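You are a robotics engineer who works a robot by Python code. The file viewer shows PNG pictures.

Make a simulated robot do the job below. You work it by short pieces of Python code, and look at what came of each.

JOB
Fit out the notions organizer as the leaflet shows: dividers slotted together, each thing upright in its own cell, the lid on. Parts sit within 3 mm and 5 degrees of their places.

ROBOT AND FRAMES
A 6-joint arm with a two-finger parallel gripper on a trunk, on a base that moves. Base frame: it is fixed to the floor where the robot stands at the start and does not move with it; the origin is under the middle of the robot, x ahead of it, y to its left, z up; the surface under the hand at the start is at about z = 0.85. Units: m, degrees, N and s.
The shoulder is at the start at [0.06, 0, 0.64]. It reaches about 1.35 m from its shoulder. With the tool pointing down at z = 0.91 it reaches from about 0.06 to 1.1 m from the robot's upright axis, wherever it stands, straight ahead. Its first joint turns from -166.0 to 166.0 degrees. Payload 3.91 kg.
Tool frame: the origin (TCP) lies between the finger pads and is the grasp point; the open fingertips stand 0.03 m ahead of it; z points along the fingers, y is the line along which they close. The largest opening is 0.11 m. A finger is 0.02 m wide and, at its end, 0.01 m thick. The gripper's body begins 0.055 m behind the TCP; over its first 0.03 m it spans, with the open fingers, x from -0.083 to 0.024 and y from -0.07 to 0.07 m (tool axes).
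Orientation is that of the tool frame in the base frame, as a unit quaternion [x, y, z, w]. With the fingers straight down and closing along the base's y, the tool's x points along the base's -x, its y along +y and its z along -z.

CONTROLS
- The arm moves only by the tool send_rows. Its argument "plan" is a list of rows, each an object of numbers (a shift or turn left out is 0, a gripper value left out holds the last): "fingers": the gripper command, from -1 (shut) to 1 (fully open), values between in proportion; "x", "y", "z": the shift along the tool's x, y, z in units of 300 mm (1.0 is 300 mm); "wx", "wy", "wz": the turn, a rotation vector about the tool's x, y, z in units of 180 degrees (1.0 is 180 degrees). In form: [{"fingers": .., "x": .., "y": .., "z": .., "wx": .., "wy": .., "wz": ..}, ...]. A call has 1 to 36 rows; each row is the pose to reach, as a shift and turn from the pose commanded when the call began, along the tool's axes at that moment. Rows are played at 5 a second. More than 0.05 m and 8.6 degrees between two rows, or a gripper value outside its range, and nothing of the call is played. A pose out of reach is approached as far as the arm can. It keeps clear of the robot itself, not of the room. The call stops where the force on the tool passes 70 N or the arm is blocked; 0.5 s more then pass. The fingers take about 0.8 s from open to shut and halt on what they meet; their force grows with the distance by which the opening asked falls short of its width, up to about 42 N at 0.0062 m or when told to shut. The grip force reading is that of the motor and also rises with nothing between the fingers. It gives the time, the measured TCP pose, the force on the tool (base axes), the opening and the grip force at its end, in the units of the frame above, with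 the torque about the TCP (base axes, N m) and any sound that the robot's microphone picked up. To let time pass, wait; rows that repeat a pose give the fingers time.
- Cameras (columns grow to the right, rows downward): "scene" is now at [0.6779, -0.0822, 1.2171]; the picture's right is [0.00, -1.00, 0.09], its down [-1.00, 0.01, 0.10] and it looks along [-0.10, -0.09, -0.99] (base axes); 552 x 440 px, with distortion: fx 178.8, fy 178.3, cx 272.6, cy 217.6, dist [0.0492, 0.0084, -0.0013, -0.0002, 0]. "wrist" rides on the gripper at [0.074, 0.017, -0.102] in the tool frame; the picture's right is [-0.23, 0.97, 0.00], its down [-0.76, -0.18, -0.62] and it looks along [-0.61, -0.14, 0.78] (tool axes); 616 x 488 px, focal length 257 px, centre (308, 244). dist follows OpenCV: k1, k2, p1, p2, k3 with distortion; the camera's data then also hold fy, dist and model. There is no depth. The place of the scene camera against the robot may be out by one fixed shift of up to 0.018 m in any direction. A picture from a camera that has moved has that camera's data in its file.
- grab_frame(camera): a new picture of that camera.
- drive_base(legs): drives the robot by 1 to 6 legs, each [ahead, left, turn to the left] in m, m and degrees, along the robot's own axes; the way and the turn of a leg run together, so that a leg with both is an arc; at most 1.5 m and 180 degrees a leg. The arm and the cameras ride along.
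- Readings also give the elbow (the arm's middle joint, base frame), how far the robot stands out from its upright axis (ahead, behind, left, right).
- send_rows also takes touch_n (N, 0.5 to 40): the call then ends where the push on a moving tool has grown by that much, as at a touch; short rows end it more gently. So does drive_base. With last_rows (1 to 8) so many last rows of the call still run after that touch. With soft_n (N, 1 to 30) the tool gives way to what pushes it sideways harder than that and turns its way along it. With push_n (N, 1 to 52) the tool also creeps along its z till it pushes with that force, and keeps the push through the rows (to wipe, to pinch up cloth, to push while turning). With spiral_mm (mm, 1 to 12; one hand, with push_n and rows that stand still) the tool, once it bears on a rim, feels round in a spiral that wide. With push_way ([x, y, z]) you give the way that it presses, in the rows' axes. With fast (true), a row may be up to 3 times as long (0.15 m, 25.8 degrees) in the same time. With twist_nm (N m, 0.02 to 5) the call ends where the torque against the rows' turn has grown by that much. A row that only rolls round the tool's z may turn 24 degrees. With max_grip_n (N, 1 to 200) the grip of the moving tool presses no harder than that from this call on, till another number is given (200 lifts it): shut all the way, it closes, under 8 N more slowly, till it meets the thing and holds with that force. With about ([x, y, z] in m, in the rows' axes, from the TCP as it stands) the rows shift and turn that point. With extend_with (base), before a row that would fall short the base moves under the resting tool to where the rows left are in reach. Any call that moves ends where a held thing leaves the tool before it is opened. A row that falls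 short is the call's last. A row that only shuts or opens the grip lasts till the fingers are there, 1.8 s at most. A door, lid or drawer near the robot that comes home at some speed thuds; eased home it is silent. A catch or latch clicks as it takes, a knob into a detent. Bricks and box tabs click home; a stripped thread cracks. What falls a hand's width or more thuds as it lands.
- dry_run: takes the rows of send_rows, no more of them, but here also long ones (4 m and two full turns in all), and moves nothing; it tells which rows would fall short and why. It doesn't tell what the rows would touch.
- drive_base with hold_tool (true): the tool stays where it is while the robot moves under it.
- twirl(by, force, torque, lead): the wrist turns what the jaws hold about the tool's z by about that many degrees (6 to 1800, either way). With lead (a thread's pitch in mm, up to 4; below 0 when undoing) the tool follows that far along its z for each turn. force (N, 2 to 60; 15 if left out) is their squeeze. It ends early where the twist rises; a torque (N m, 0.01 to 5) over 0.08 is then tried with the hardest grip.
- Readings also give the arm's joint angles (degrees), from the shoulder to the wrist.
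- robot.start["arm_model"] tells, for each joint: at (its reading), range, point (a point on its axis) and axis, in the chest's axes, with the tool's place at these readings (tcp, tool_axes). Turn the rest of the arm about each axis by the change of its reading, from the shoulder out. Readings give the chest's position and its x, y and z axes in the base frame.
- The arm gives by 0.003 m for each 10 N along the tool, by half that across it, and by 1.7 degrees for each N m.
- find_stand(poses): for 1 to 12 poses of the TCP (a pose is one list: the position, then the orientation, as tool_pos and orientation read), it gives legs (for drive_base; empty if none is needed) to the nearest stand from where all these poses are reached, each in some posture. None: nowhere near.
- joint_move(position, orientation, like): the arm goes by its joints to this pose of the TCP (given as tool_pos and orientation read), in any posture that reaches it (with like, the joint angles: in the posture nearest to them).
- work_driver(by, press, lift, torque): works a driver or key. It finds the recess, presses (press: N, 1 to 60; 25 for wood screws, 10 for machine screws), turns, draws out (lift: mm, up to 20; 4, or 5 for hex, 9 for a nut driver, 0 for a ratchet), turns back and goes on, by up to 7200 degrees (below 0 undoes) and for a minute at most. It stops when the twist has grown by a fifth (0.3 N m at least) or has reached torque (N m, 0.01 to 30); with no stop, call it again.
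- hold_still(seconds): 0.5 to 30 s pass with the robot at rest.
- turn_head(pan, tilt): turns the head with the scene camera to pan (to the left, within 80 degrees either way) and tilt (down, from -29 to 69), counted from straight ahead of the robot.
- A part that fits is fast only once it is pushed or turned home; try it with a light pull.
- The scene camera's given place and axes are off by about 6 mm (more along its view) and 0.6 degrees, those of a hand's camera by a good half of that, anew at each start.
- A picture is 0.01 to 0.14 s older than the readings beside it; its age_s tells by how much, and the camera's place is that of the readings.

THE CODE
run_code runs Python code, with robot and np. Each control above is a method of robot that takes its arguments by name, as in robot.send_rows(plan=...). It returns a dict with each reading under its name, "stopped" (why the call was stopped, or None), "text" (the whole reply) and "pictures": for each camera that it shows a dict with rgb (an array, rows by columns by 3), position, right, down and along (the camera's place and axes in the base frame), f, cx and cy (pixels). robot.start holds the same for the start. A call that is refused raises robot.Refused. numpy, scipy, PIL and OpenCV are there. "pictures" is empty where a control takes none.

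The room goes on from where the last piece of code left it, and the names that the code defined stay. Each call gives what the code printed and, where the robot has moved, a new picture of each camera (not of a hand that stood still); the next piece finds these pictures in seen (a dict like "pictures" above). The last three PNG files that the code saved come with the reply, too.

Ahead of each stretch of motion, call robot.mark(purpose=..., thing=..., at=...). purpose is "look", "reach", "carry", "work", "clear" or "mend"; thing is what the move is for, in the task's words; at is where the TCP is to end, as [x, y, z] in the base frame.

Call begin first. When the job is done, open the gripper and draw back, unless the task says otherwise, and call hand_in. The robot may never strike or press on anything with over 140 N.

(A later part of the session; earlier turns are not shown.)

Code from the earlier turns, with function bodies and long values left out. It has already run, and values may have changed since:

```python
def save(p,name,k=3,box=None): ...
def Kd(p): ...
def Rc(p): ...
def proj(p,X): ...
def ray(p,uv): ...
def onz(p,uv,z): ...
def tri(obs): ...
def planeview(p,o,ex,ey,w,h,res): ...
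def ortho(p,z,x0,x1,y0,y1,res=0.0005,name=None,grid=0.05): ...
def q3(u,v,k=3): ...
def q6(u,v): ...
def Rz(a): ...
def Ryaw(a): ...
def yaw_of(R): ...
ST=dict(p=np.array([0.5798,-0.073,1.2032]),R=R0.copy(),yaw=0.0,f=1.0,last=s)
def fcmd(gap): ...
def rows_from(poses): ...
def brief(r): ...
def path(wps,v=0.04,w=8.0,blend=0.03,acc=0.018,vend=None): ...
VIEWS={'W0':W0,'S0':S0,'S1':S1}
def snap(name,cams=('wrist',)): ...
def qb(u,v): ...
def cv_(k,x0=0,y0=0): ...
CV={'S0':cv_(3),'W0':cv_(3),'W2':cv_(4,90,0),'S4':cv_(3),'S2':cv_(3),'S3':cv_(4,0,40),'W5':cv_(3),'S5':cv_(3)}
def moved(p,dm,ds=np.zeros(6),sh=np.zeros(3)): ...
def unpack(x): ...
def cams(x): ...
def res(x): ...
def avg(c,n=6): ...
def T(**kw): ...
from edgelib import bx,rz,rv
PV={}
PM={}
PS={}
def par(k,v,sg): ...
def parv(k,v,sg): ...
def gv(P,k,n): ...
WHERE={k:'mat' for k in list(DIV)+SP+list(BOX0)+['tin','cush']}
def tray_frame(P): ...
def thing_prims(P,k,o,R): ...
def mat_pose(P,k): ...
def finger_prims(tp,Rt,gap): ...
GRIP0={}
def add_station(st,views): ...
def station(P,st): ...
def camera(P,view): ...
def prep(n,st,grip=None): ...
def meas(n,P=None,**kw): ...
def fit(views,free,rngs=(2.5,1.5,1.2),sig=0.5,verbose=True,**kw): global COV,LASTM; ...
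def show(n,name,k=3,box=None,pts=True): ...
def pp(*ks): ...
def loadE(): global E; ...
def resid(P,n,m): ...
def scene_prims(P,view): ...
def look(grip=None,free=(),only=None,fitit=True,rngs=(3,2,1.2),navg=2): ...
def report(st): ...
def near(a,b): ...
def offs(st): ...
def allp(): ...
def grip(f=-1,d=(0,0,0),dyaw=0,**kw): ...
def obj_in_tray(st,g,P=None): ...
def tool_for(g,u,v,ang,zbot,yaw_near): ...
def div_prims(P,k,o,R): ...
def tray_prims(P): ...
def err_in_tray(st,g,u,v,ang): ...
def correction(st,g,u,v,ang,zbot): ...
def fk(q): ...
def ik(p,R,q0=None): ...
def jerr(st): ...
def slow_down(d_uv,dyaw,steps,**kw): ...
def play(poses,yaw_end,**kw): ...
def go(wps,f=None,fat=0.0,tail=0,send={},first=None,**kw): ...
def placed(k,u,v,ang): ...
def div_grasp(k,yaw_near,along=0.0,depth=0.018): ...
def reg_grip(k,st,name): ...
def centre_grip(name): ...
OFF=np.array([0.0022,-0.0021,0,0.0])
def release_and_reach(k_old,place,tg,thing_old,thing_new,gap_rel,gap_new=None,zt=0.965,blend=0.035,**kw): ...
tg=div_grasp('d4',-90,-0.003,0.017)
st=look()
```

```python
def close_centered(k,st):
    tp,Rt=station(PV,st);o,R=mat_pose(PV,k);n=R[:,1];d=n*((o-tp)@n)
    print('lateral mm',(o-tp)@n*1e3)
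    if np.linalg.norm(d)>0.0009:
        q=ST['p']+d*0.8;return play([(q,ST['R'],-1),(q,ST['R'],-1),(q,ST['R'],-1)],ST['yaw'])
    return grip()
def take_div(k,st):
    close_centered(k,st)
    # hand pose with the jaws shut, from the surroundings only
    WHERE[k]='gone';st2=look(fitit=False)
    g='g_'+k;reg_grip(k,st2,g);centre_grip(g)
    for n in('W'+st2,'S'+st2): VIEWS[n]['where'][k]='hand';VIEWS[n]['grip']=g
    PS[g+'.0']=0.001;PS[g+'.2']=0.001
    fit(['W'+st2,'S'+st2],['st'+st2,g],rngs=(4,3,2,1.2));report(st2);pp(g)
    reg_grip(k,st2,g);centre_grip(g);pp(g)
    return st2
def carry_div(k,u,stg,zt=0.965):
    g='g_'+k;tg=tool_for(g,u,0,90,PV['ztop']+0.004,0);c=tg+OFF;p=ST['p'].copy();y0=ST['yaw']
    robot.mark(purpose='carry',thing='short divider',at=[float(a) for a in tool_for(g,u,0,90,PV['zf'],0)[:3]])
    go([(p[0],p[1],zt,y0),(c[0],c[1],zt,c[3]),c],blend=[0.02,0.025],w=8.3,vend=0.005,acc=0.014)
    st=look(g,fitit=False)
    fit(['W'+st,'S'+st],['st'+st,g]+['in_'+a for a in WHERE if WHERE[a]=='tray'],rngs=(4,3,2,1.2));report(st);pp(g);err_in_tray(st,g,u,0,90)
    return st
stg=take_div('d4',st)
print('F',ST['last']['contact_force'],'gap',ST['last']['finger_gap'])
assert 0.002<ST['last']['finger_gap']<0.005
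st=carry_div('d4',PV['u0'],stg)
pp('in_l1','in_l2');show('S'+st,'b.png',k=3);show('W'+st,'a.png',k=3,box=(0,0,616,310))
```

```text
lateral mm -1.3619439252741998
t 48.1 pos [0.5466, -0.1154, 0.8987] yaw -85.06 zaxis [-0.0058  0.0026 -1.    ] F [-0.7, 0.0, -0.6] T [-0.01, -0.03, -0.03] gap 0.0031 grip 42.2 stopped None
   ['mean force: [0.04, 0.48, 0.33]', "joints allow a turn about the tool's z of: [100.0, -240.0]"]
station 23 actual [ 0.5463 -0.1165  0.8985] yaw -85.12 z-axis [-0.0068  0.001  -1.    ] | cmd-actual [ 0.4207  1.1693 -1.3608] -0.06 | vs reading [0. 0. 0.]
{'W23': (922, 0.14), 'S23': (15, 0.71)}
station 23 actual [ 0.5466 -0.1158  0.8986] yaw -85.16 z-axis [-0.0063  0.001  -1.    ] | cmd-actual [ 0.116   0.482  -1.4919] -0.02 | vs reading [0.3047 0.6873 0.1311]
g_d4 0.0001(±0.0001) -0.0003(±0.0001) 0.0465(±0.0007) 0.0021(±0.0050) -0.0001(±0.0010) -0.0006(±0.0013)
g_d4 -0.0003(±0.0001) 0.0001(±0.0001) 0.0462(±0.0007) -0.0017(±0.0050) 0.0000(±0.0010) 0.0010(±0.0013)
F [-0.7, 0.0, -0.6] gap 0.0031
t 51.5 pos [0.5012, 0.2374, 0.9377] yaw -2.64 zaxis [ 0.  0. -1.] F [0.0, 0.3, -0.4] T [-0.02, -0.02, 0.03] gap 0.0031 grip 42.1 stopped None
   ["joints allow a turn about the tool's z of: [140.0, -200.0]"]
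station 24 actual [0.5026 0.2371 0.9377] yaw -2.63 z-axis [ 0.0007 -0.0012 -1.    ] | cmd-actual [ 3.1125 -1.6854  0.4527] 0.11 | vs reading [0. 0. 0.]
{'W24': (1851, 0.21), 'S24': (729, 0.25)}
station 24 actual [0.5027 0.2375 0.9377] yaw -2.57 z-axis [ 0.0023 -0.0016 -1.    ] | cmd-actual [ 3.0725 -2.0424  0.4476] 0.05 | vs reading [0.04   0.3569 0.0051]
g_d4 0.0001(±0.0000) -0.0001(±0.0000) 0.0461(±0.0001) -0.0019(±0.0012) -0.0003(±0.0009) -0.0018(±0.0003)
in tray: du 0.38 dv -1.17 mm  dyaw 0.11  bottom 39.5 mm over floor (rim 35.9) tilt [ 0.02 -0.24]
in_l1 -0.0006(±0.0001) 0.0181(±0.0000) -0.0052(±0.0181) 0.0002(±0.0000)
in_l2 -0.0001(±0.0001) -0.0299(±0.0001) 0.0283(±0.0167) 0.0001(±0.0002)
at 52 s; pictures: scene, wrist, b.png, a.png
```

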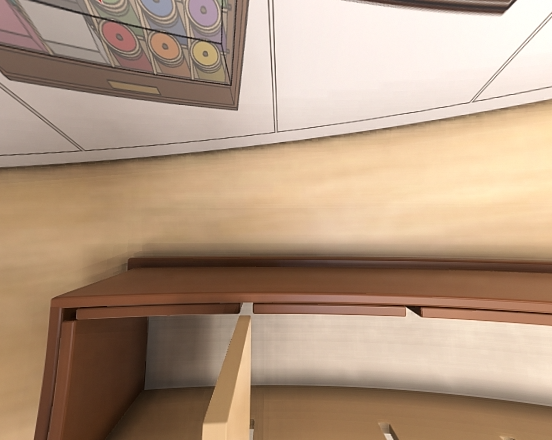

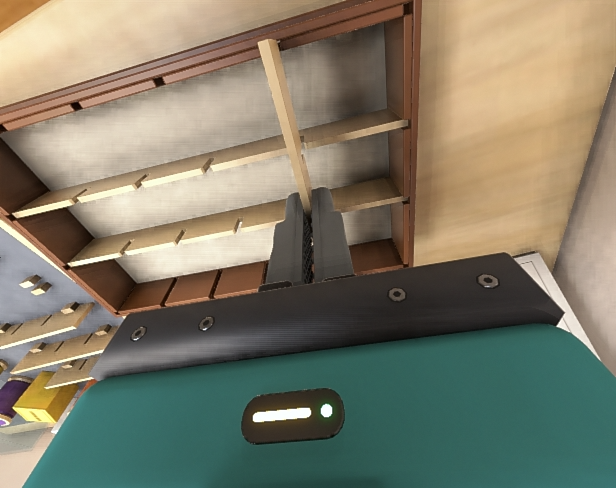

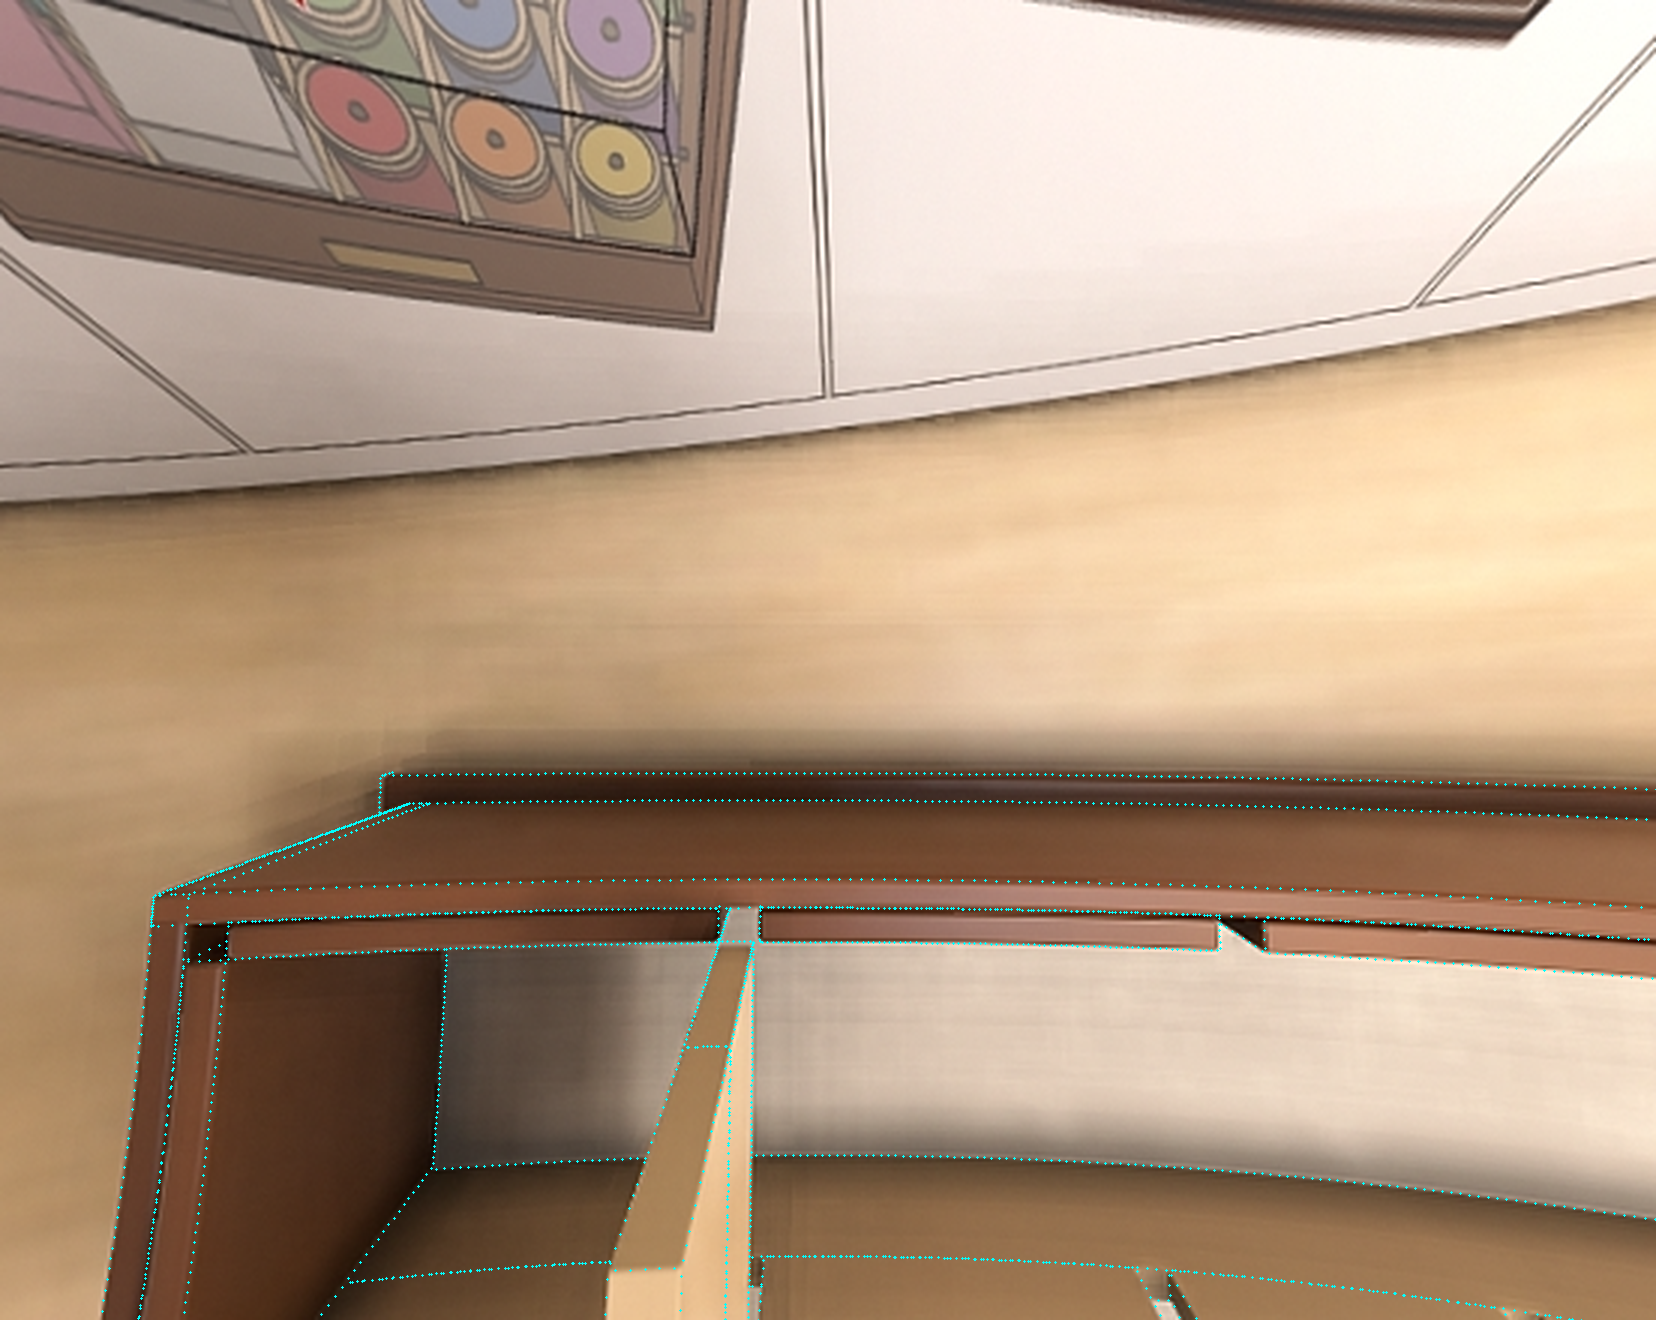

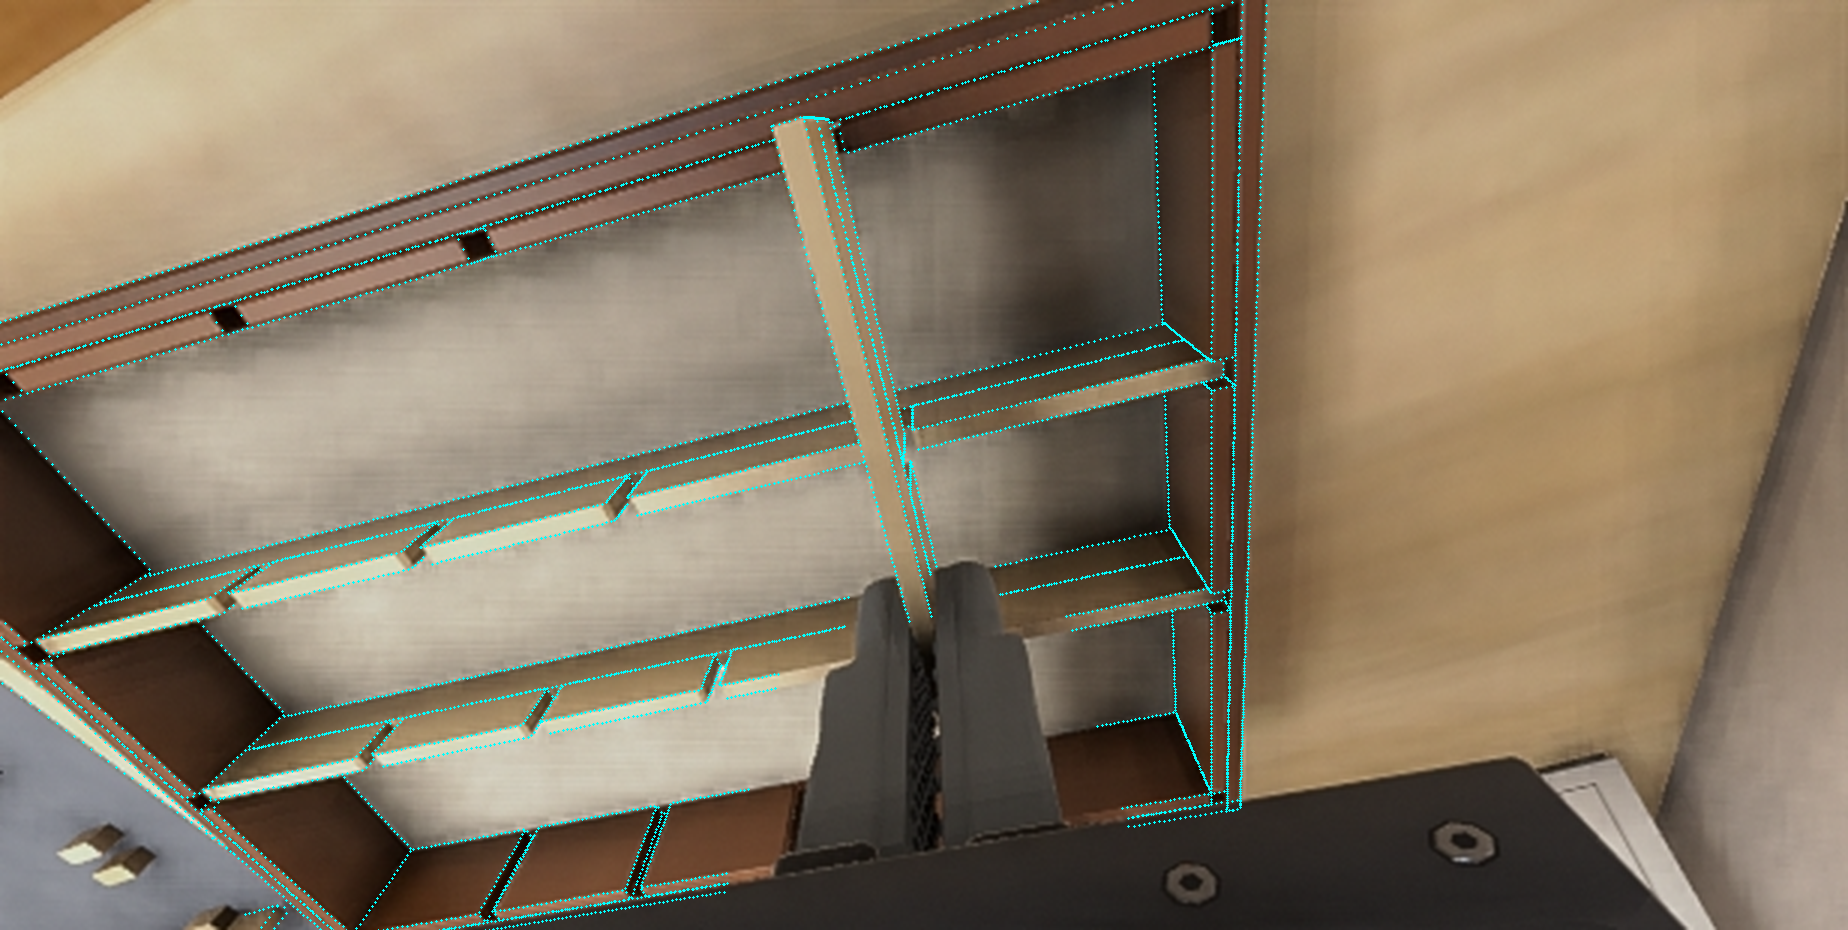

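```python
def enter(st,g,u,v,ang,lift=False,depth=0.0075):
    o,a=err_in_tray(st,g,u,v,ang);to,tR=tray_frame(PV)
    dev=(offs(st)-OFF)*0.35   # part of the present landing error will not last
    d=np.array([u-o[0],v-o[1]])-(tR.T@dev[:3])[:2];dy=-a-dev[3]
    h=o[2]-PV['ztop'];n=int(np.ceil((h+depth)/0.0009))
    steps=([-0.0013,0.0004] if lift else [0.0006])+[0.0009]*(n+lift)
    r=slow_down(d,dy,steps,touch_n=2.8)
    st=look(g);o,a=err_in_tray(st,g,u,v,ang);return st,o[2]-PV['ztop']
def home(st,g,u,v,ang,touch=5):
    o,a=err_in_tray(st,g,u,v,ang);to,tR=tray_frame(PV);h=o[2]-PV['zf']
    n=int(np.ceil((h-0.0065)/0.005));steps=[0.002]+[(h-0.0065)/n]*n+[0.002,0.0015,0.001,0.001,0.001,0.001]
    r=slow_down((0.5*(u-o[0]),0.5*(v-o[1])),-0.5*a,steps,touch_n=touch)
    st=look(g);o,a=err_in_tray(st,g,u,v,ang);return st,o[2]-PV['zf']
st,h=enter(st,'g_d4',PV['u0'],0,90)
```

```text
in tray: du 0.38 dv -1.17 mm  dyaw 0.11  bottom 39.5 mm over floor (rim 35.9) tilt [ 0.02 -0.24]
t 53.6 pos [0.5037, 0.2368, 0.9331] yaw -2.41 zaxis [-0.    -0.002 -1.   ] F [-1.0, 0.3, -0.2] T [0.05, -0.02, 0.04] gap 0.0031 grip 41.3 stopped stopped in row 8: the force on the tool changed by as much as was asked; the commanded pose now lies on the row's line, as far along as the tool got
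   ["joints allow a turn about the tool's z of: [140.0, -200.0]", "stopped in row 8: the force on the tool changed by as much as was asked; the commanded pose now lies on the row's line, as far along as the tool got"]
{'W25': (1802, 0.21), 'S25': (661, 0.24)}
station 25 actual [0.5045 0.2371 0.9332] yaw -2.52 z-axis [ 0.0017 -0.0024 -1.    ] | cmd-actual [ 2.1448 -1.3809 -0.0559] -0.12 | vs reading [ 0.194   0.573  -0.2782]
in tray: du 0.69 dv 0.63 mm  dyaw 0.16  bottom 34.9 mm over floor (rim 35.9) tilt [-0.02 -0.21]
at 54 s; pictures: scene, wrist
```

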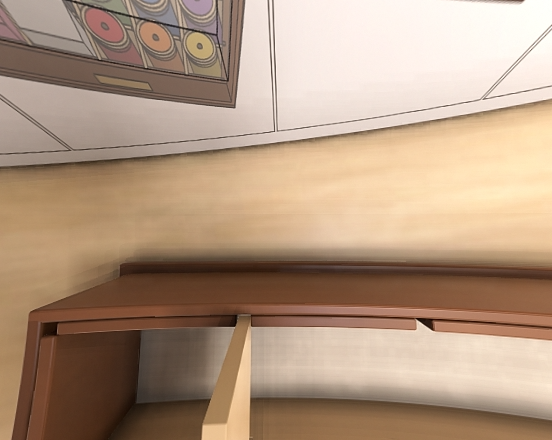

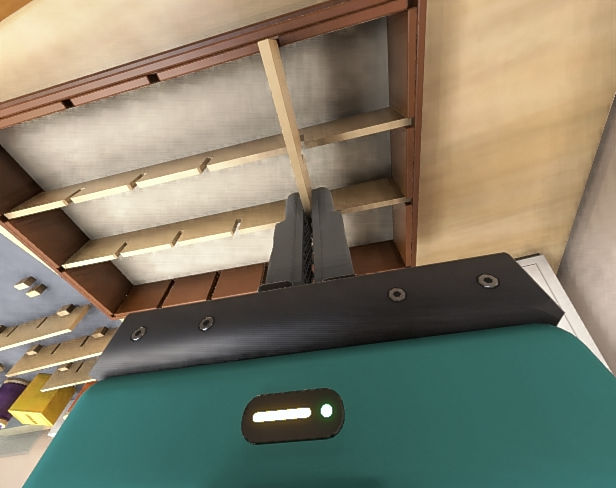

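```python
def enter(st,g,u,v,ang,retry=False,depth=0.0075):
    o,a=err_in_tray(st,g,u,v,ang);to,tR=tray_frame(PV)
    dev=(offs(st)-OFF)*0.35
    d=np.array([u-o[0],v-o[1]])-(tR.T@dev[:3])[:2];dy=-a-dev[3]
    if retry: d=np.array([u-o[0],v-o[1]])*0.9;dy=-0.7*a
    h=o[2]-PV['ztop'];n=int(np.ceil((h+depth)/0.0009))
    steps=([-0.0005,0.0004,0.0006] if retry else [0.0006])+[0.0009]*n
    r=slow_down(d,dy,steps,touch_n=3.2)
    st=look(g);o,a=err_in_tray(st,g,u,v,ang);return st,o[2]-PV['ztop']
st,h=enter(st,'g_d4',PV['u0'],0,90,retry=True)
```

```text
in tray: du 0.69 dv 0.63 mm  dyaw 0.16  bottom 34.9 mm over floor (rim 35.9) tilt [-0.02 -0.21]
t 55.8 pos [0.5035, 0.2365, 0.9307] yaw -2.64 zaxis [ 0.  0. -1.] F [-0.9, 0.4, 0.3] T [-0.01, 0.01, -0.02] gap 0.0031 grip 41.7 stopped stopped in row 9: the force on the tool changed by as much as was asked; the commanded pose now lies on the row's line, as far along as the tool got
   ["joints allow a turn about the tool's z of: [140.0, -200.0]", "stopped in row 9: the force on the tool changed by as much as was asked; the commanded pose now lies on the row's line, as far along as the tool got"]
{'W26': (1831, 0.19), 'S26': (665, 0.25)}
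station 26 actual [0.5043 0.2376 0.9308] yaw -2.56 z-axis [ 0.0007 -0.0024 -1.    ] | cmd-actual [ 1.7845 -1.2421 -0.0987] -0.19 | vs reading [ 0.0363  0.7271 -0.1444]
in tray: du 0.19 dv 0.38 mm  dyaw 0.11  bottom 32.6 mm over floor (rim 35.9) tilt [-0.02 -0.15]
at 56 s; pictures: scene, wrist
```

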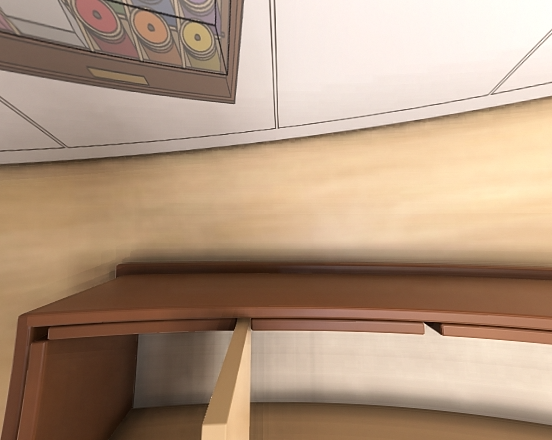

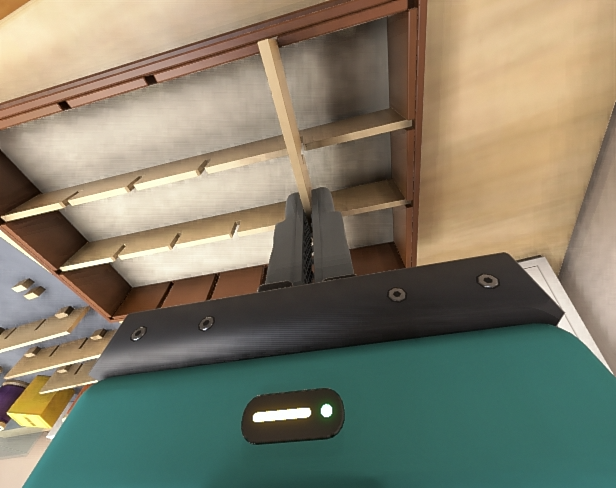

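```python
def home(st,g,u,v,ang,touch=7):
    o,a=err_in_tray(st,g,u,v,ang);to,tR=tray_frame(PV);h=o[2]-PV['zf']
    pre=[0.0015,0.002] if h>0.029 else [0.002];rest=h-sum(pre)-0.0035
    n=int(np.ceil(rest/0.004));steps=pre+[rest/n]*n+[0.002,0.0015,0.001,0.001,0.001,0.001]
    r=slow_down((0.5*(u-o[0]),0.7*(v-o[1])),-0.5*a,steps,touch_n=touch)
    st=look(g);o,a=err_in_tray(st,g,u,v,ang);return st,o[2]-PV['zf']
st,h=home(st,'g_d4',PV['u0'],0,90)
```

```text
in tray: du 0.19 dv 0.38 mm  dyaw 0.11  bottom 32.6 mm over floor (rim 35.9) tilt [-0.02 -0.15]
t 59.6 pos [0.5025, 0.2372, 0.8983] yaw -2.64 zaxis [-0.002  0.002 -1.   ] F [1.2, 1.1, 1.5] T [0.04, 0.11, -0.03] gap 0.0031 grip 41.6 stopped stopped in row 15: the force on the tool changed by as much as was asked; the commanded pose now lies on the row's line, as far along as the tool got
   ["joints allow a turn about the tool's z of: [140.0, -200.0]", "stopped in row 15: the force on the tool changed by as much as was asked; the commanded pose now lies on the row's line, as far along as the tool got"]
{'W27': (1595, 0.22), 'S27': (212, 0.64)}
station 27 actual [0.504  0.2375 0.8984] yaw -2.58 z-axis [-0.0014 -0.0013 -1.    ] | cmd-actual [ 1.7752 -1.0666 -0.0978] -0.23 | vs reading [0.3689 0.4419 0.0352]
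in tray: du 0.22 dv 0.03 mm  dyaw 0.10  bottom 0.2 mm over floor (rim 35.9) tilt [ 0.03 -0.03]
at 60 s; pictures: scene, wrist
```

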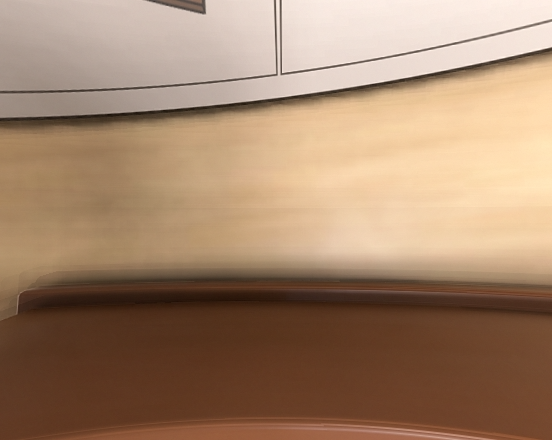

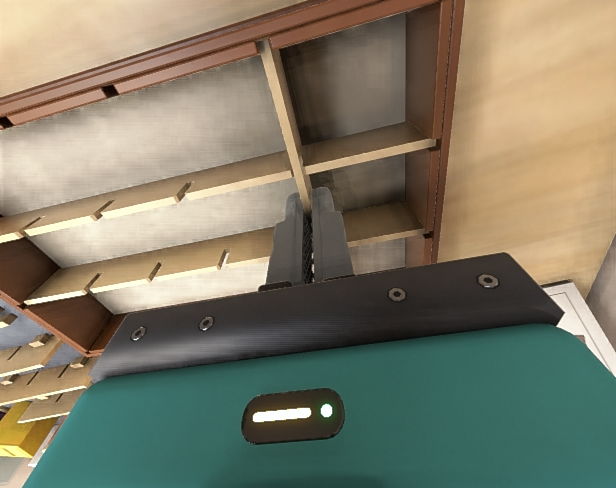

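```python
OFF=np.array([0.002,-0.0016,0,0.0])
tg=div_grasp('d3',90,-0.003,0.017);print(tg)
r=release_and_reach('d4',(PV['u0'],0,90),tg,'short divider','short divider',0.022)
st=look()
stg=take_div('d3',st)
assert 0.002<ST['last']['finger_gap']<0.005
st=carry_div('d3',PV['u1'],stg)
pp('in_l1','in_l2','in_d4')
```

```text
[ 0.591  -0.1154  0.8971 94.8319]
t 60.1 pos [0.5024, 0.2368, 0.898] yaw -2.64 zaxis [-0.004   0.0001 -1.    ] F [-0.2, -0.1, -0.9] T [0.01, 0.0, 0.0] gap 0.022 grip 0.0 stopped None
   ['mean force: [0.15, 0.48, 0.33]', "joints allow a turn about the tool's z of: [140.0, -200.0]"]
t 64.7 pos [0.5917, -0.1185, 0.896] yaw 94.46 zaxis [-0.0028 -0.0001 -1.    ] F [0.7, -0.5, 0.3] T [-0.01, -0.03, 0.01] gap 0.022 grip 0.0 stopped None
   ["joints allow a turn about the tool's z of: [280.0, -60.0]"]
{'W28': (800, 0.14), 'S28': (390, 0.48)}
station 28 actual [ 0.5915 -0.1175  0.8966] yaw 94.50 z-axis [-0.002  -0.0006 -1.    ] | cmd-actual [1.5041 0.5122 0.4908] 0.33 | vs reading [0.1603 0.5542 0.4886]
lateral mm 0.3162217304482715
t 65.3 pos [0.5912, -0.1169, 0.8957] yaw 94.94 zaxis [-0.0028 -0.0001 -1.    ] F [0.0, -0.6, -0.2] T [-0.02, -0.04, 0.0] gap 0.0027 grip 41.8 stopped None
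   ['mean force: [0.09, 0.2, 0.06]', "joints allow a turn about the tool's z of: [280.0, -60.0]"]
station 29 actual [ 0.5912 -0.1163  0.8956] yaw 94.96 z-axis [-0.0034 -0.0001 -1.    ] | cmd-actual [ 1.7435 -0.6479  1.5507] -0.13 | vs reading [0. 0. 0.]
{'W29': (756, 0.12), 'S29': (395, 0.55)}
station 29 actual [ 0.5911 -0.1163  0.8962] yaw 95.01 z-axis [-0.0028 -0.0008 -1.    ] | cmd-actual [ 1.8289 -0.6819  0.9266] -0.18 | vs reading [-0.0854  0.034   0.6241]
g_d3 -0.0042(±0.0000) -0.0002(±0.0000) 0.0437(±0.0001) 0.0005(±0.0012) -0.0001(±0.0010) -0.0006(±0.0002)
g_d3 -0.0040(±0.0000) 0.0001(±0.0000) 0.0437(±0.0001) -0.0017(±0.0012) 0.0000(±0.0010) 0.0010(±0.0002)
t 69.2 pos [0.4963, 0.1783, 0.9372] yaw -2.29 zaxis [ 0.0001  0.004  -1.    ] F [0.1, 0.4, -0.2] T [0.01, 0.0, 0.01] gap 0.0027 grip 41.9 stopped None
   ["joints allow a turn about the tool's z of: [140.0, -190.0]"]
station 30 actual [0.4968 0.1782 0.9373] yaw -2.34 z-axis [ 0.0001  0.0019 -1.    ] | cmd-actual [ 2.4126 -2.1859 -1.5946] -0.18 | vs reading [0. 0. 0.]
{'W30': (2028, 0.2), 'S30': (819, 0.26)}
station 30 actual [0.4967 0.1788 0.9372] yaw -2.31 z-axis [ 0.0006  0.0015 -1.    ] | cmd-actual [ 2.4834 -2.7149 -1.4904] -0.21 | vs reading [-0.0708  0.529  -0.1042]
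g_d3 -0.0043(±0.0000) -0.0001(±0.0000) 0.0437(±0.0001) -0.0023(±0.0012) -0.0002(±0.0009) -0.0025(±0.0003)
in tray: du -0.94 dv -0.17 mm  dyaw 0.41  bottom 41.4 mm over floor (rim 35.9) tilt [ 0.22 -0.07]
in_l1 -0.0000(±0.0001) 0.0183(±0.0000) -0.0065(±0.0157) 0.0004(±0.0000)
in_l2 0.0001(±0.0001) -0.0297(±0.0001) -0.0057(±0.0158) 0.0003(±0.0002)
in_d4 -0.0717(±0.0001) 0.0001(±0.0001) 90.0655(±0.0347) 0.0004(±0.0001)
at 69 s; pictures: scene, wrist
```

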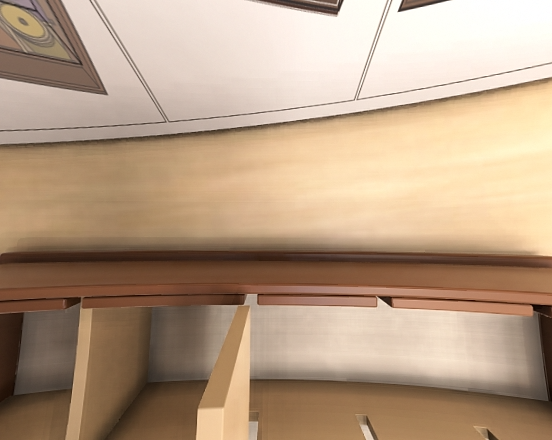

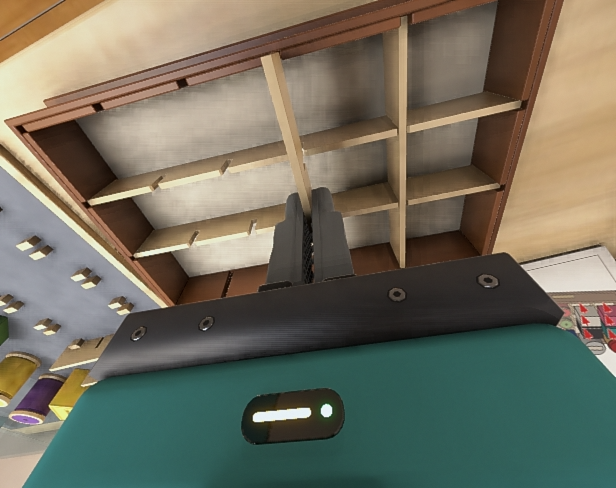

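```python
def seat(st,g,u):
    st,h=enter(st,g,u,0,90,depth=0.005)
    for i in range(2):
        if h<-0.0026: break
        st,h=enter(st,g,u,0,90,retry=True,depth=0.005)
    if h<-0.0026: st,h=home(st,g,u,0,90)
    else: print('NOT IN')
    return st
st=seat(st,'g_d3',PV['u1'])
```

```text
in tray: du -0.94 dv -0.17 mm  dyaw 0.41  bottom 41.4 mm over floor (rim 35.9) tilt [ 0.22 -0.07]
t 71.3 pos [0.4966, 0.1778, 0.9312] yaw -2.86 zaxis [-0.002  0.    -1.   ] F [0.6, -1.2, -0.6] T [0.0, 0.01, 0.0] gap 0.0027 grip 41.9 stopped stopped in row 8: the force on the tool changed by as much as was asked; the commanded pose now lies on the row's line, as far along as the tool got
   ["joints allow a turn about the tool's z of: [140.0, -190.0]", "stopped in row 8: the force on the tool changed by as much as was asked; the commanded pose now lies on the row's line, as far along as the tool got"]
{'W31': (2048, 0.18), 'S31': (677, 0.38)}
station 31 actual [0.4974 0.1777 0.9306] yaw -2.80 z-axis [-0.0004  0.001  -1.    ] | cmd-actual [ 1.7362 -2.1718  0.6472] -0.05 | vs reading [0.056  0.4802 0.0099]
in tray: du 0.19 dv 0.54 mm  dyaw -0.09  bottom 34.7 mm over floor (rim 35.9) tilt [ 0.19 -0.01]
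in tray: du 0.19 dv 0.54 mm  dyaw -0.09  bottom 34.7 mm over floor (rim 35.9) tilt [ 0.19 -0.01]
t 73.3 pos [0.4966, 0.178, 0.926] yaw -2.86 zaxis [-0.002  0.    -1.   ] F [0.7, 0.0, -0.1] T [-0.01, 0.03, 0.05] gap 0.0027 grip 41.8 stopped None
   ["joints allow a turn about the tool's z of: [140.0, -190.0]"]
{'W32': (2024, 0.18), 'S32': (649, 0.34)}
station 32 actual [0.4969 0.178  0.9266] yaw -2.80 z-axis [-0.0005  0.0007 -1.    ] | cmd-actual [ 1.7876 -2.3275 -0.4474] 0.01 | vs reading [-0.3157  0.7538  0.1605]
in tray: du -0.12 dv -0.01 mm  dyaw -0.09  bottom 30.8 mm over floor (rim 35.9) tilt [ 0.17 -0.01]
in tray: du -0.12 dv -0.01 mm  dyaw -0.09  bottom 30.8 mm over floor (rim 35.9) tilt [ 0.17 -0.01]
t 76.5 pos [0.4967, 0.1783, 0.8948] yaw -2.75 zaxis [ 0.  0. -1.] F [0.4, -0.7, 0.9] T [-0.06, 0.0, 0.08] gap 0.0027 grip 41.7 stopped stopped in row 14: the force on the tool changed by as much as was asked; the commanded pose now lies on the row's line, as far along as the tool got
   ["joints allow a turn about the tool's z of: [140.0, -190.0]", "stopped in row 14: the force on the tool changed by as much as was asked; the commanded pose now lies on the row's line, as far along as the tool got"]
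{'W33': (1899, 0.19), 'S33': (183, 0.51)}
station 33 actual [0.4969 0.1782 0.896 ] yaw -2.71 z-axis [-0.0006  0.0001 -1.    ] | cmd-actual [ 1.7347 -2.6265 -1.2203] -0.04 | vs reading [-0.1759  0.3408  0.8563]
in tray: du -0.34 dv 0.03 mm  dyaw 0.01  bottom 0.2 mm over floor (rim 35.9) tilt [ 0.14 -0.01]
at 76 s; pictures: scene, wrist
```

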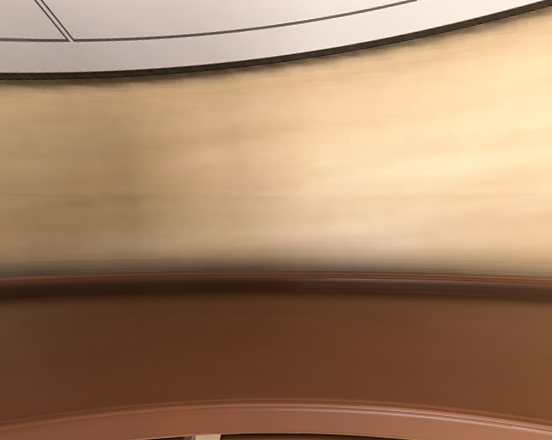

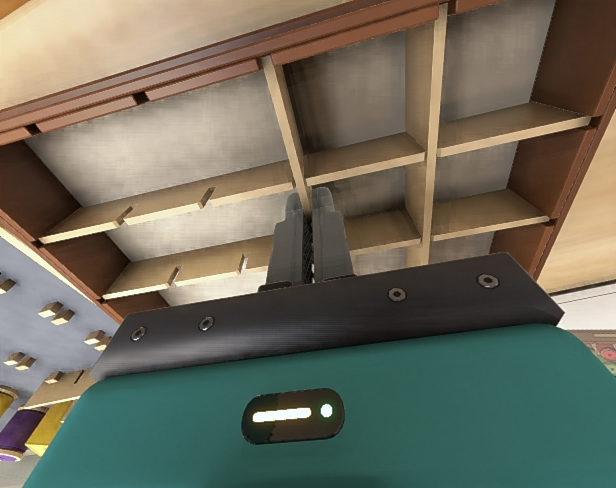

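```python
def centre_grip(name):
    R=GRIP0[name];sg=np.sign(R[0,0]);pitch=np.arctan2(R[0,2],-R[2,2])
    ez=np.array([np.sin(pitch),0,-np.cos(pitch)]);ex=sg*np.array([np.cos(pitch),0,np.sin(pitch)])
    GRIP0[name]=np.stack([ex,np.cross(ez,ex),ez],1)
    for i,a in((1,-0.0001),(3,-0.002),(5,-0.002)): PV[f'{name}.{i}']=PM[f'{name}.{i}']=a
OFF_MAT=np.array([0.0012,0.0,-0.0004,0]);OFF_TRAY=np.array([0.0021,-0.002,-0.0003,-0.05])
OFF=OFF_MAT
tg=div_grasp('d2',-90,-0.003,0.017);print(tg)
r=release_and_reach('d3',(PV['u1'],0,90),tg,'short divider','short divider',0.022)
st=look()
stg=take_div('d2',st)
assert 0.002<ST['last']['finger_gap']<0.005
OFF=OFF_TRAY
st=carry_div('d2',PV['u2'],stg)
pp('in_l1','in_l2','in_d4','in_d3')
```

```text
[  0.6353  -0.1056   0.8971 -85.1596]
t 77.0 pos [0.4966, 0.1778, 0.8946] yaw -2.75 zaxis [-0.002 -0.002 -1.   ] F [0.4, 0.5, 1.0] T [-0.03, 0.02, -0.01] gap 0.0219 grip 0.0 stopped None
   ['mean force: [0.06, 0.09, 0.33]', "joints allow a turn about the tool's z of: [140.0, -190.0]"]
t 80.7 pos [0.6344, -0.1057, 0.8972] yaw -85.22 zaxis [ 0.  0. -1.] F [-0.3, 0.0, 0.3] T [0.05, 0.03, -0.04] gap 0.0219 grip 0.0 stopped None
   ["joints allow a turn about the tool's z of: [90.0, -240.0]"]
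{'W34': (750, 0.31), 'S34': (263, 0.35)}
station 34 actual [ 0.6355 -0.1063  0.8978] yaw -85.29 z-axis [ 0.0005  0.0014 -1.    ] | cmd-actual [ 1.0218  0.6502 -1.0831] 0.13 | vs reading [0.8366 0.183  0.6703]
lateral mm -0.12266465010278771
t 81.2 pos [0.6354, -0.1038, 0.8977] yaw -85.22 zaxis [ 0.  0. -1.] F [-0.4, -0.6, -0.6] T [0.0, 0.02, -0.01] gap 0.003 grip 42.0 stopped None
   ['mean force: [-0.16, -0.02, 0.26]', "joints allow a turn about the tool's z of: [90.0, -240.0]"]
station 35 actual [ 0.635  -0.1055  0.8978] yaw -85.23 z-axis [-0.0003  0.0005 -1.    ] | cmd-actual [ 1.4681 -0.1538 -1.0441] 0.07 | vs reading [0. 0. 0.]
{'W35': (663, 0.34), 'S35': (252, 0.37)}
station 35 actual [ 0.6356 -0.1056  0.8974] yaw -85.26 z-axis [-0.0008  0.0011 -1.    ] | cmd-actual [ 0.9287  0.0276 -0.6591] 0.11 | vs reading [ 0.5394 -0.1815 -0.3849]
g_d2 -0.0029(±0.0001) -0.0002(±0.0000) 0.0453(±0.0006) 0.0001(±0.0021) -0.0002(±0.0010) -0.0021(±0.0006)
g_d2 -0.0030(±0.0001) -0.0001(±0.0000) 0.0449(±0.0006) -0.0020(±0.0021) 0.0000(±0.0010) -0.0020(±0.0006)
t 84.7 pos [0.4963, 0.1295, 0.9368] yaw -2.86 zaxis [-0.0001 -0.004  -1.    ] F [-0.1, 0.2, 0.2] T [-0.02, 0.0, 0.01] gap 0.0033 grip 41.6 stopped None
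   ["joints allow a turn about the tool's z of: [150.0, -190.0]"]
station 36 actual [0.497  0.1286 0.9365] yaw -2.91 z-axis [ 0.0003 -0.0042 -1.    ] | cmd-actual [ 1.0956 -0.632   0.1269] 0.17 | vs reading [0. 0. 0.]
{'W36': (2098, 0.18), 'S36': (789, 0.36)}
station 36 actual [0.4968 0.1293 0.9367] yaw -2.91 z-axis [ 0.0007 -0.0049 -1.    ] | cmd-actual [ 1.2978 -1.3638 -0.1115] 0.17 | vs reading [-0.2022  0.7318  0.2384]
g_d2 -0.0029(±0.0000) -0.0001(±0.0000) 0.0449(±0.0001) -0.0033(±0.0012) -0.0001(±0.0009) -0.0015(±0.0003)
in tray: du 0.79 dv 0.81 mm  dyaw -0.25  bottom 39.7 mm over floor (rim 35.9) tilt [-0.09 -0.13]
in_l1 -0.0002(±0.0001) 0.0182(±0.0000) -0.0045(±0.0179) 0.0004(±0.0000)
in_l2 -0.0000(±0.0001) -0.0298(±0.0001) 0.0095(±0.0161) 0.0005(±0.0003)
in_d4 -0.0716(±0.0001) 0.0001(±0.0002) 90.0431(±0.0371) 0.0007(±0.0001)
in_d3 -0.0123(±0.0000) -0.0001(±0.0002) 90.0054(±0.0305) 0.0007(±0.0001)
at 85 s; pictures: scene, wrist
```

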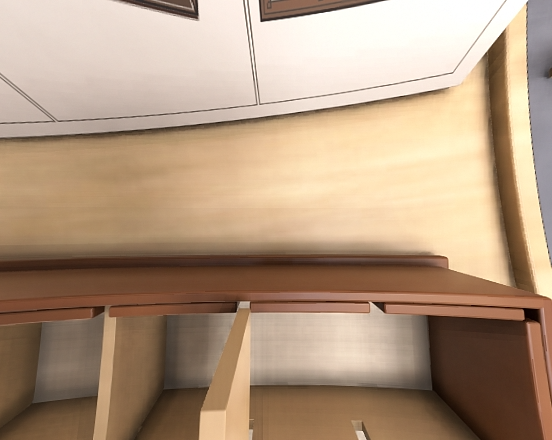

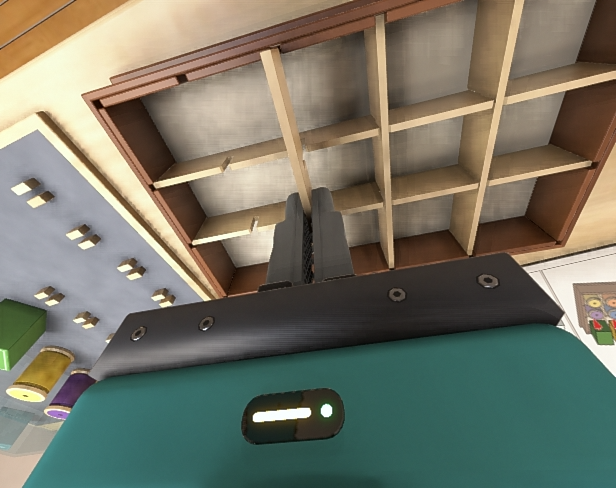

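```python
st=seat(st,'g_d2',PV['u2'])
```

```text
in tray: du 0.79 dv 0.81 mm  dyaw -0.25  bottom 39.7 mm over floor (rim 35.9) tilt [-0.09 -0.13]
t 87.7 pos [0.4952, 0.1296, 0.9284] yaw -2.41 zaxis [-0.0021 -0.004  -1.    ] F [0.6, -2.0, 0.1] T [-0.06, -0.03, -0.03] gap 0.0033 grip 42.5 stopped stopped in row 11: the force on the tool changed by as much as was asked; the commanded pose now lies on the row's line, as far along as the tool got
   ["joints allow a turn about the tool's z of: [150.0, -190.0]", "stopped in row 11: the force on the tool changed by as much as was asked; the commanded pose now lies on the row's line, as far along as the tool got"]
{'W37': (2066, 0.18), 'S37': (690, 0.36)}
station 37 actual [0.496  0.1305 0.9275] yaw -2.53 z-axis [ 0.0004 -0.0067 -1.    ] | cmd-actual [ 1.6134 -1.9782  0.902 ] -0.04 | vs reading [ 0.1794  0.6424 -0.006 ]
in tray: du -0.33 dv -0.06 mm  dyaw 0.13  bottom 30.4 mm over floor (rim 35.9) tilt [-0.19 -0.12]
in tray: du -0.33 dv -0.06 mm  dyaw 0.13  bottom 30.4 mm over floor (rim 35.9) tilt [-0.19 -0.12]
t 90.0 pos [0.4948, 0.1301, 0.9051] yaw -2.52 zaxis [ 0.  0. -1.] F [1.1, -1.6, -0.4] T [-0.05, 0.01, -0.04] gap 0.0033 grip 41.3 stopped stopped in row 9: the force on the tool changed by as much as was asked; the commanded pose now lies on the row's line, as far along as the tool got
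   ["joints allow a turn about the tool's z of: [150.0, -190.0]", "stopped in row 9: the force on the tool changed by as much as was asked; the commanded pose now lies on the row's line, as far along as the tool got"]
{'W38': (1894, 0.31), 'S38': (346, 0.45)}
station 38 actual [0.4958 0.1302 0.9056] yaw -2.55 z-axis [ 0.0021 -0.0007 -1.    ] | cmd-actual [ 1.8184 -1.8521 -0.5249] -0.08 | vs reading [0.1477 0.687  0.3647]
in tray: du -0.30 dv -0.15 mm  dyaw 0.11  bottom 8.6 mm over floor (rim 35.9) tilt [ 0.15 -0.2 ]
at 90 s; pictures: scene, wrist
```

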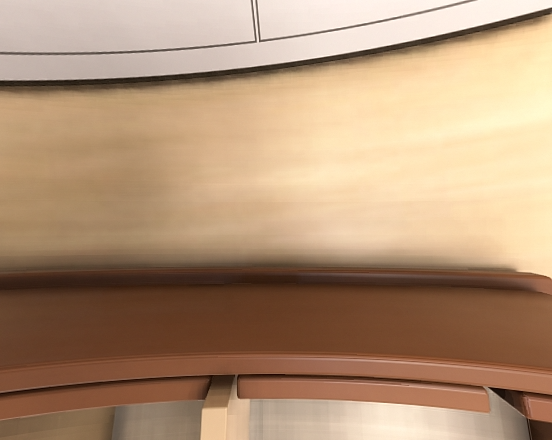

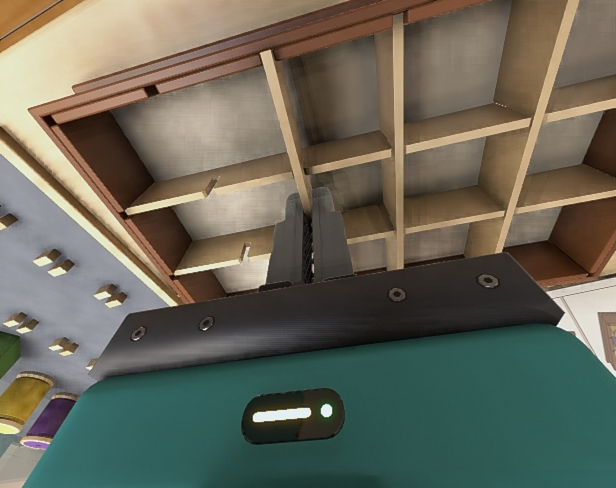

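```python
parv('g_d2b',gv(PV,'g_d2',6),[.001,.001,.001,.01,.02,.01]);GRIP0['g_d2b']=GRIP0['g_d2']
for n in('W'+st,'S'+st): VIEWS[n]['grip']='g_d2b'
fit(['W'+st,'S'+st],['st'+st,'g_d2b','in_l1','in_l2'],rngs=(4,3,2,1.2));pp('g_d2','g_d2b','in_l1','in_l2');o,a=err_in_tray(st,'g_d2b',PV['u2'],0,90)
assert abs(PV['g_d2b.4'])<0.04
r=slow_down((0.0004,0.0001),-0.05,[0.001,0.002,0.002,0.002,0.0015,0.001,0.001,0.001,0.001],touch_n=9)
st=look('g_d2b',['g_d2b']);o,a=err_in_tray(st,'g_d2b',PV['u2'],0,90)
```

```text
{'W38': (1903, 0.17), 'S38': (419, 0.55)}
g_d2 -0.0029(±0.0000) -0.0001(±0.0000) 0.0449(±0.0000) -0.0033(±0.0000) -0.0001(±0.0000) -0.0015(±0.0000)
g_d2b -0.0032(±0.0004) -0.0001(±0.0001) 0.0455(±0.0006) -0.0054(±0.0026) -0.0058(±0.0072) -0.0010(±0.0011)
in_l1 -0.0001(±0.0001) 0.0179(±0.0001) -0.0001(±0.0228) 0.0004(±0.0002)
in_l2 -0.0000(±0.0001) -0.0301(±0.0001) -0.0334(±0.0160) 0.0003(±0.0002)
in tray: du -0.34 dv -0.10 mm  dyaw 0.10  bottom 7.8 mm over floor (rim 35.9) tilt [ 0.29 -0.48]
t 92.7 pos [0.4955, 0.1287, 0.8975] yaw -2.41 zaxis [ 0.     0.002 -1.   ] F [0.2, 0.6, 0.7] T [-0.02, 0.0, -0.01] gap 0.0033 grip 41.9 stopped stopped in row 9: the force on the tool changed by as much as was asked; the commanded pose now lies on the row's line, as far along as the tool got
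   ["joints allow a turn about the tool's z of: [150.0, -190.0]", "stopped in row 9: the force on the tool changed by as much as was asked; the commanded pose now lies on the row's line, as far along as the tool got"]
{'W39': (1816, 0.21), 'S39': (232, 0.8)}
station 39 actual [0.4962 0.1298 0.8975] yaw -2.53 z-axis [ 0.0007  0.0005 -1.    ] | cmd-actual [ 1.5174 -1.8253 -0.0059] -0.15 | vs reading [0.2377 0.4735 0.1789]
in tray: du 0.18 dv 0.54 mm  dyaw 0.06  bottom -0.1 mm over floor (rim 35.9) tilt [ 0.32 -0.67]
at 93 s; pictures: scene, wrist
```

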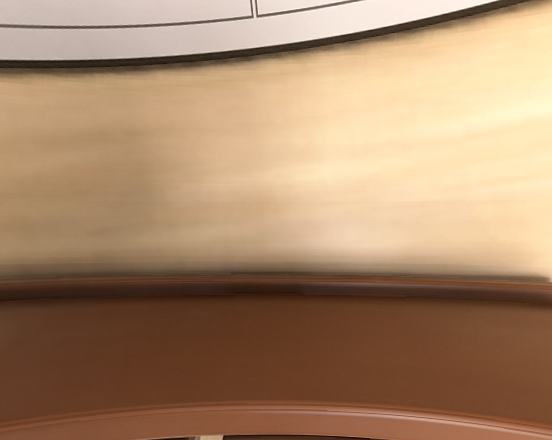

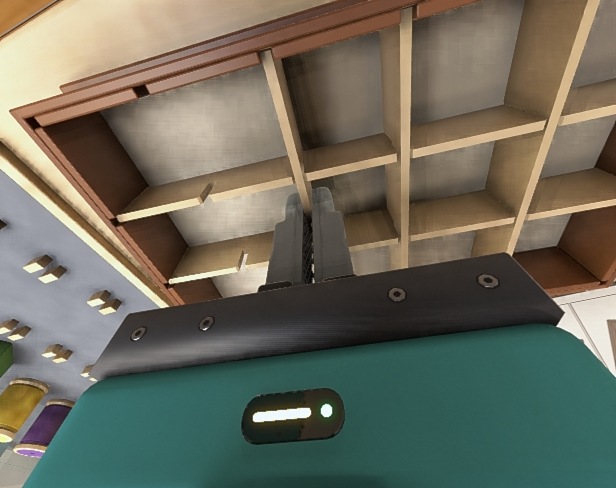

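```python
def CAM(n): return camera(PV,VIEWS[n])
def TT(**kw):
    X,e=tri([(CAM(v),np.array(CV[v](*uv))) for v,uv in kw.items()]); return X,float(np.abs(e).max())
CV['S1']=cv_(6,170,120)
print('leaf BR',TT(S0=(613,605),S4=(895,503),S5=(1511,464),S1=(1728,1072)))
print('leaf BL',TT(S1=(565,1030),S2=(958,388)))
print('stand back',TT(S0=(578,293),S4=(1122,256),S1=(1478,397),W2=(703,1145)))
print('frame BL',TT(S0=(863,62),S3=(815,378)))
print('table FR',TT(S0=(1524,231),S3=(1021,912)))
print('table FL',onz(CAM('S2'),CV['S2'](950,378),0.848),'NL',onz(CAM('S2'),CV['S2'](793,655),0.848))
br=TT(S0=(613,605),S4=(895,503),S5=(1511,464),S1=(1728,1072))[0]
e=rz(4.82)@np.array([0,-1,0]);c1=CAM('S1');d=ray(c1,CV['S1'](1230,97))[0];tr=c1['position']+d*((br-c1['position'])@e)/(d@e);print('leaf TR',tr)
c3=CAM('S3');fb=TT(S0=(863,62),S3=(815,378))[0];n=rz(4.82)@np.array([1,0,0])
for uv in[(272,241),(414,252),(472,30)]:
    d=ray(c3,uv)[0];print('frame',c3['position']+d*((fb-c3['position'])@n)/(d@n))
```

```text
leaf BR (array([0.6771, 0.0105, 0.8488]), 0.9)
leaf BL (array([0.6427, 0.4296, 0.8526]), 1.3)
stand back (array([0.8682, 0.0253, 0.8443]), 0.7)
frame BL (array([ 0.8539, -0.1227,  1.0166]), 0.1)
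table FR (array([ 0.9179, -0.5827,  0.8455]), 0.3)
table FL [0.6478 0.4439 0.848 ] NL [0.3555 0.4226 0.848 ]
leaf TR [0.8316 0.0235 1.1016]
frame [ 0.8746 -0.3691  1.0186]
frame [ 0.8745 -0.3678  1.2677]
frame [ 0.8538 -0.1213  1.2657]
at 93 s; pictures: none, as the robot has not moved
```

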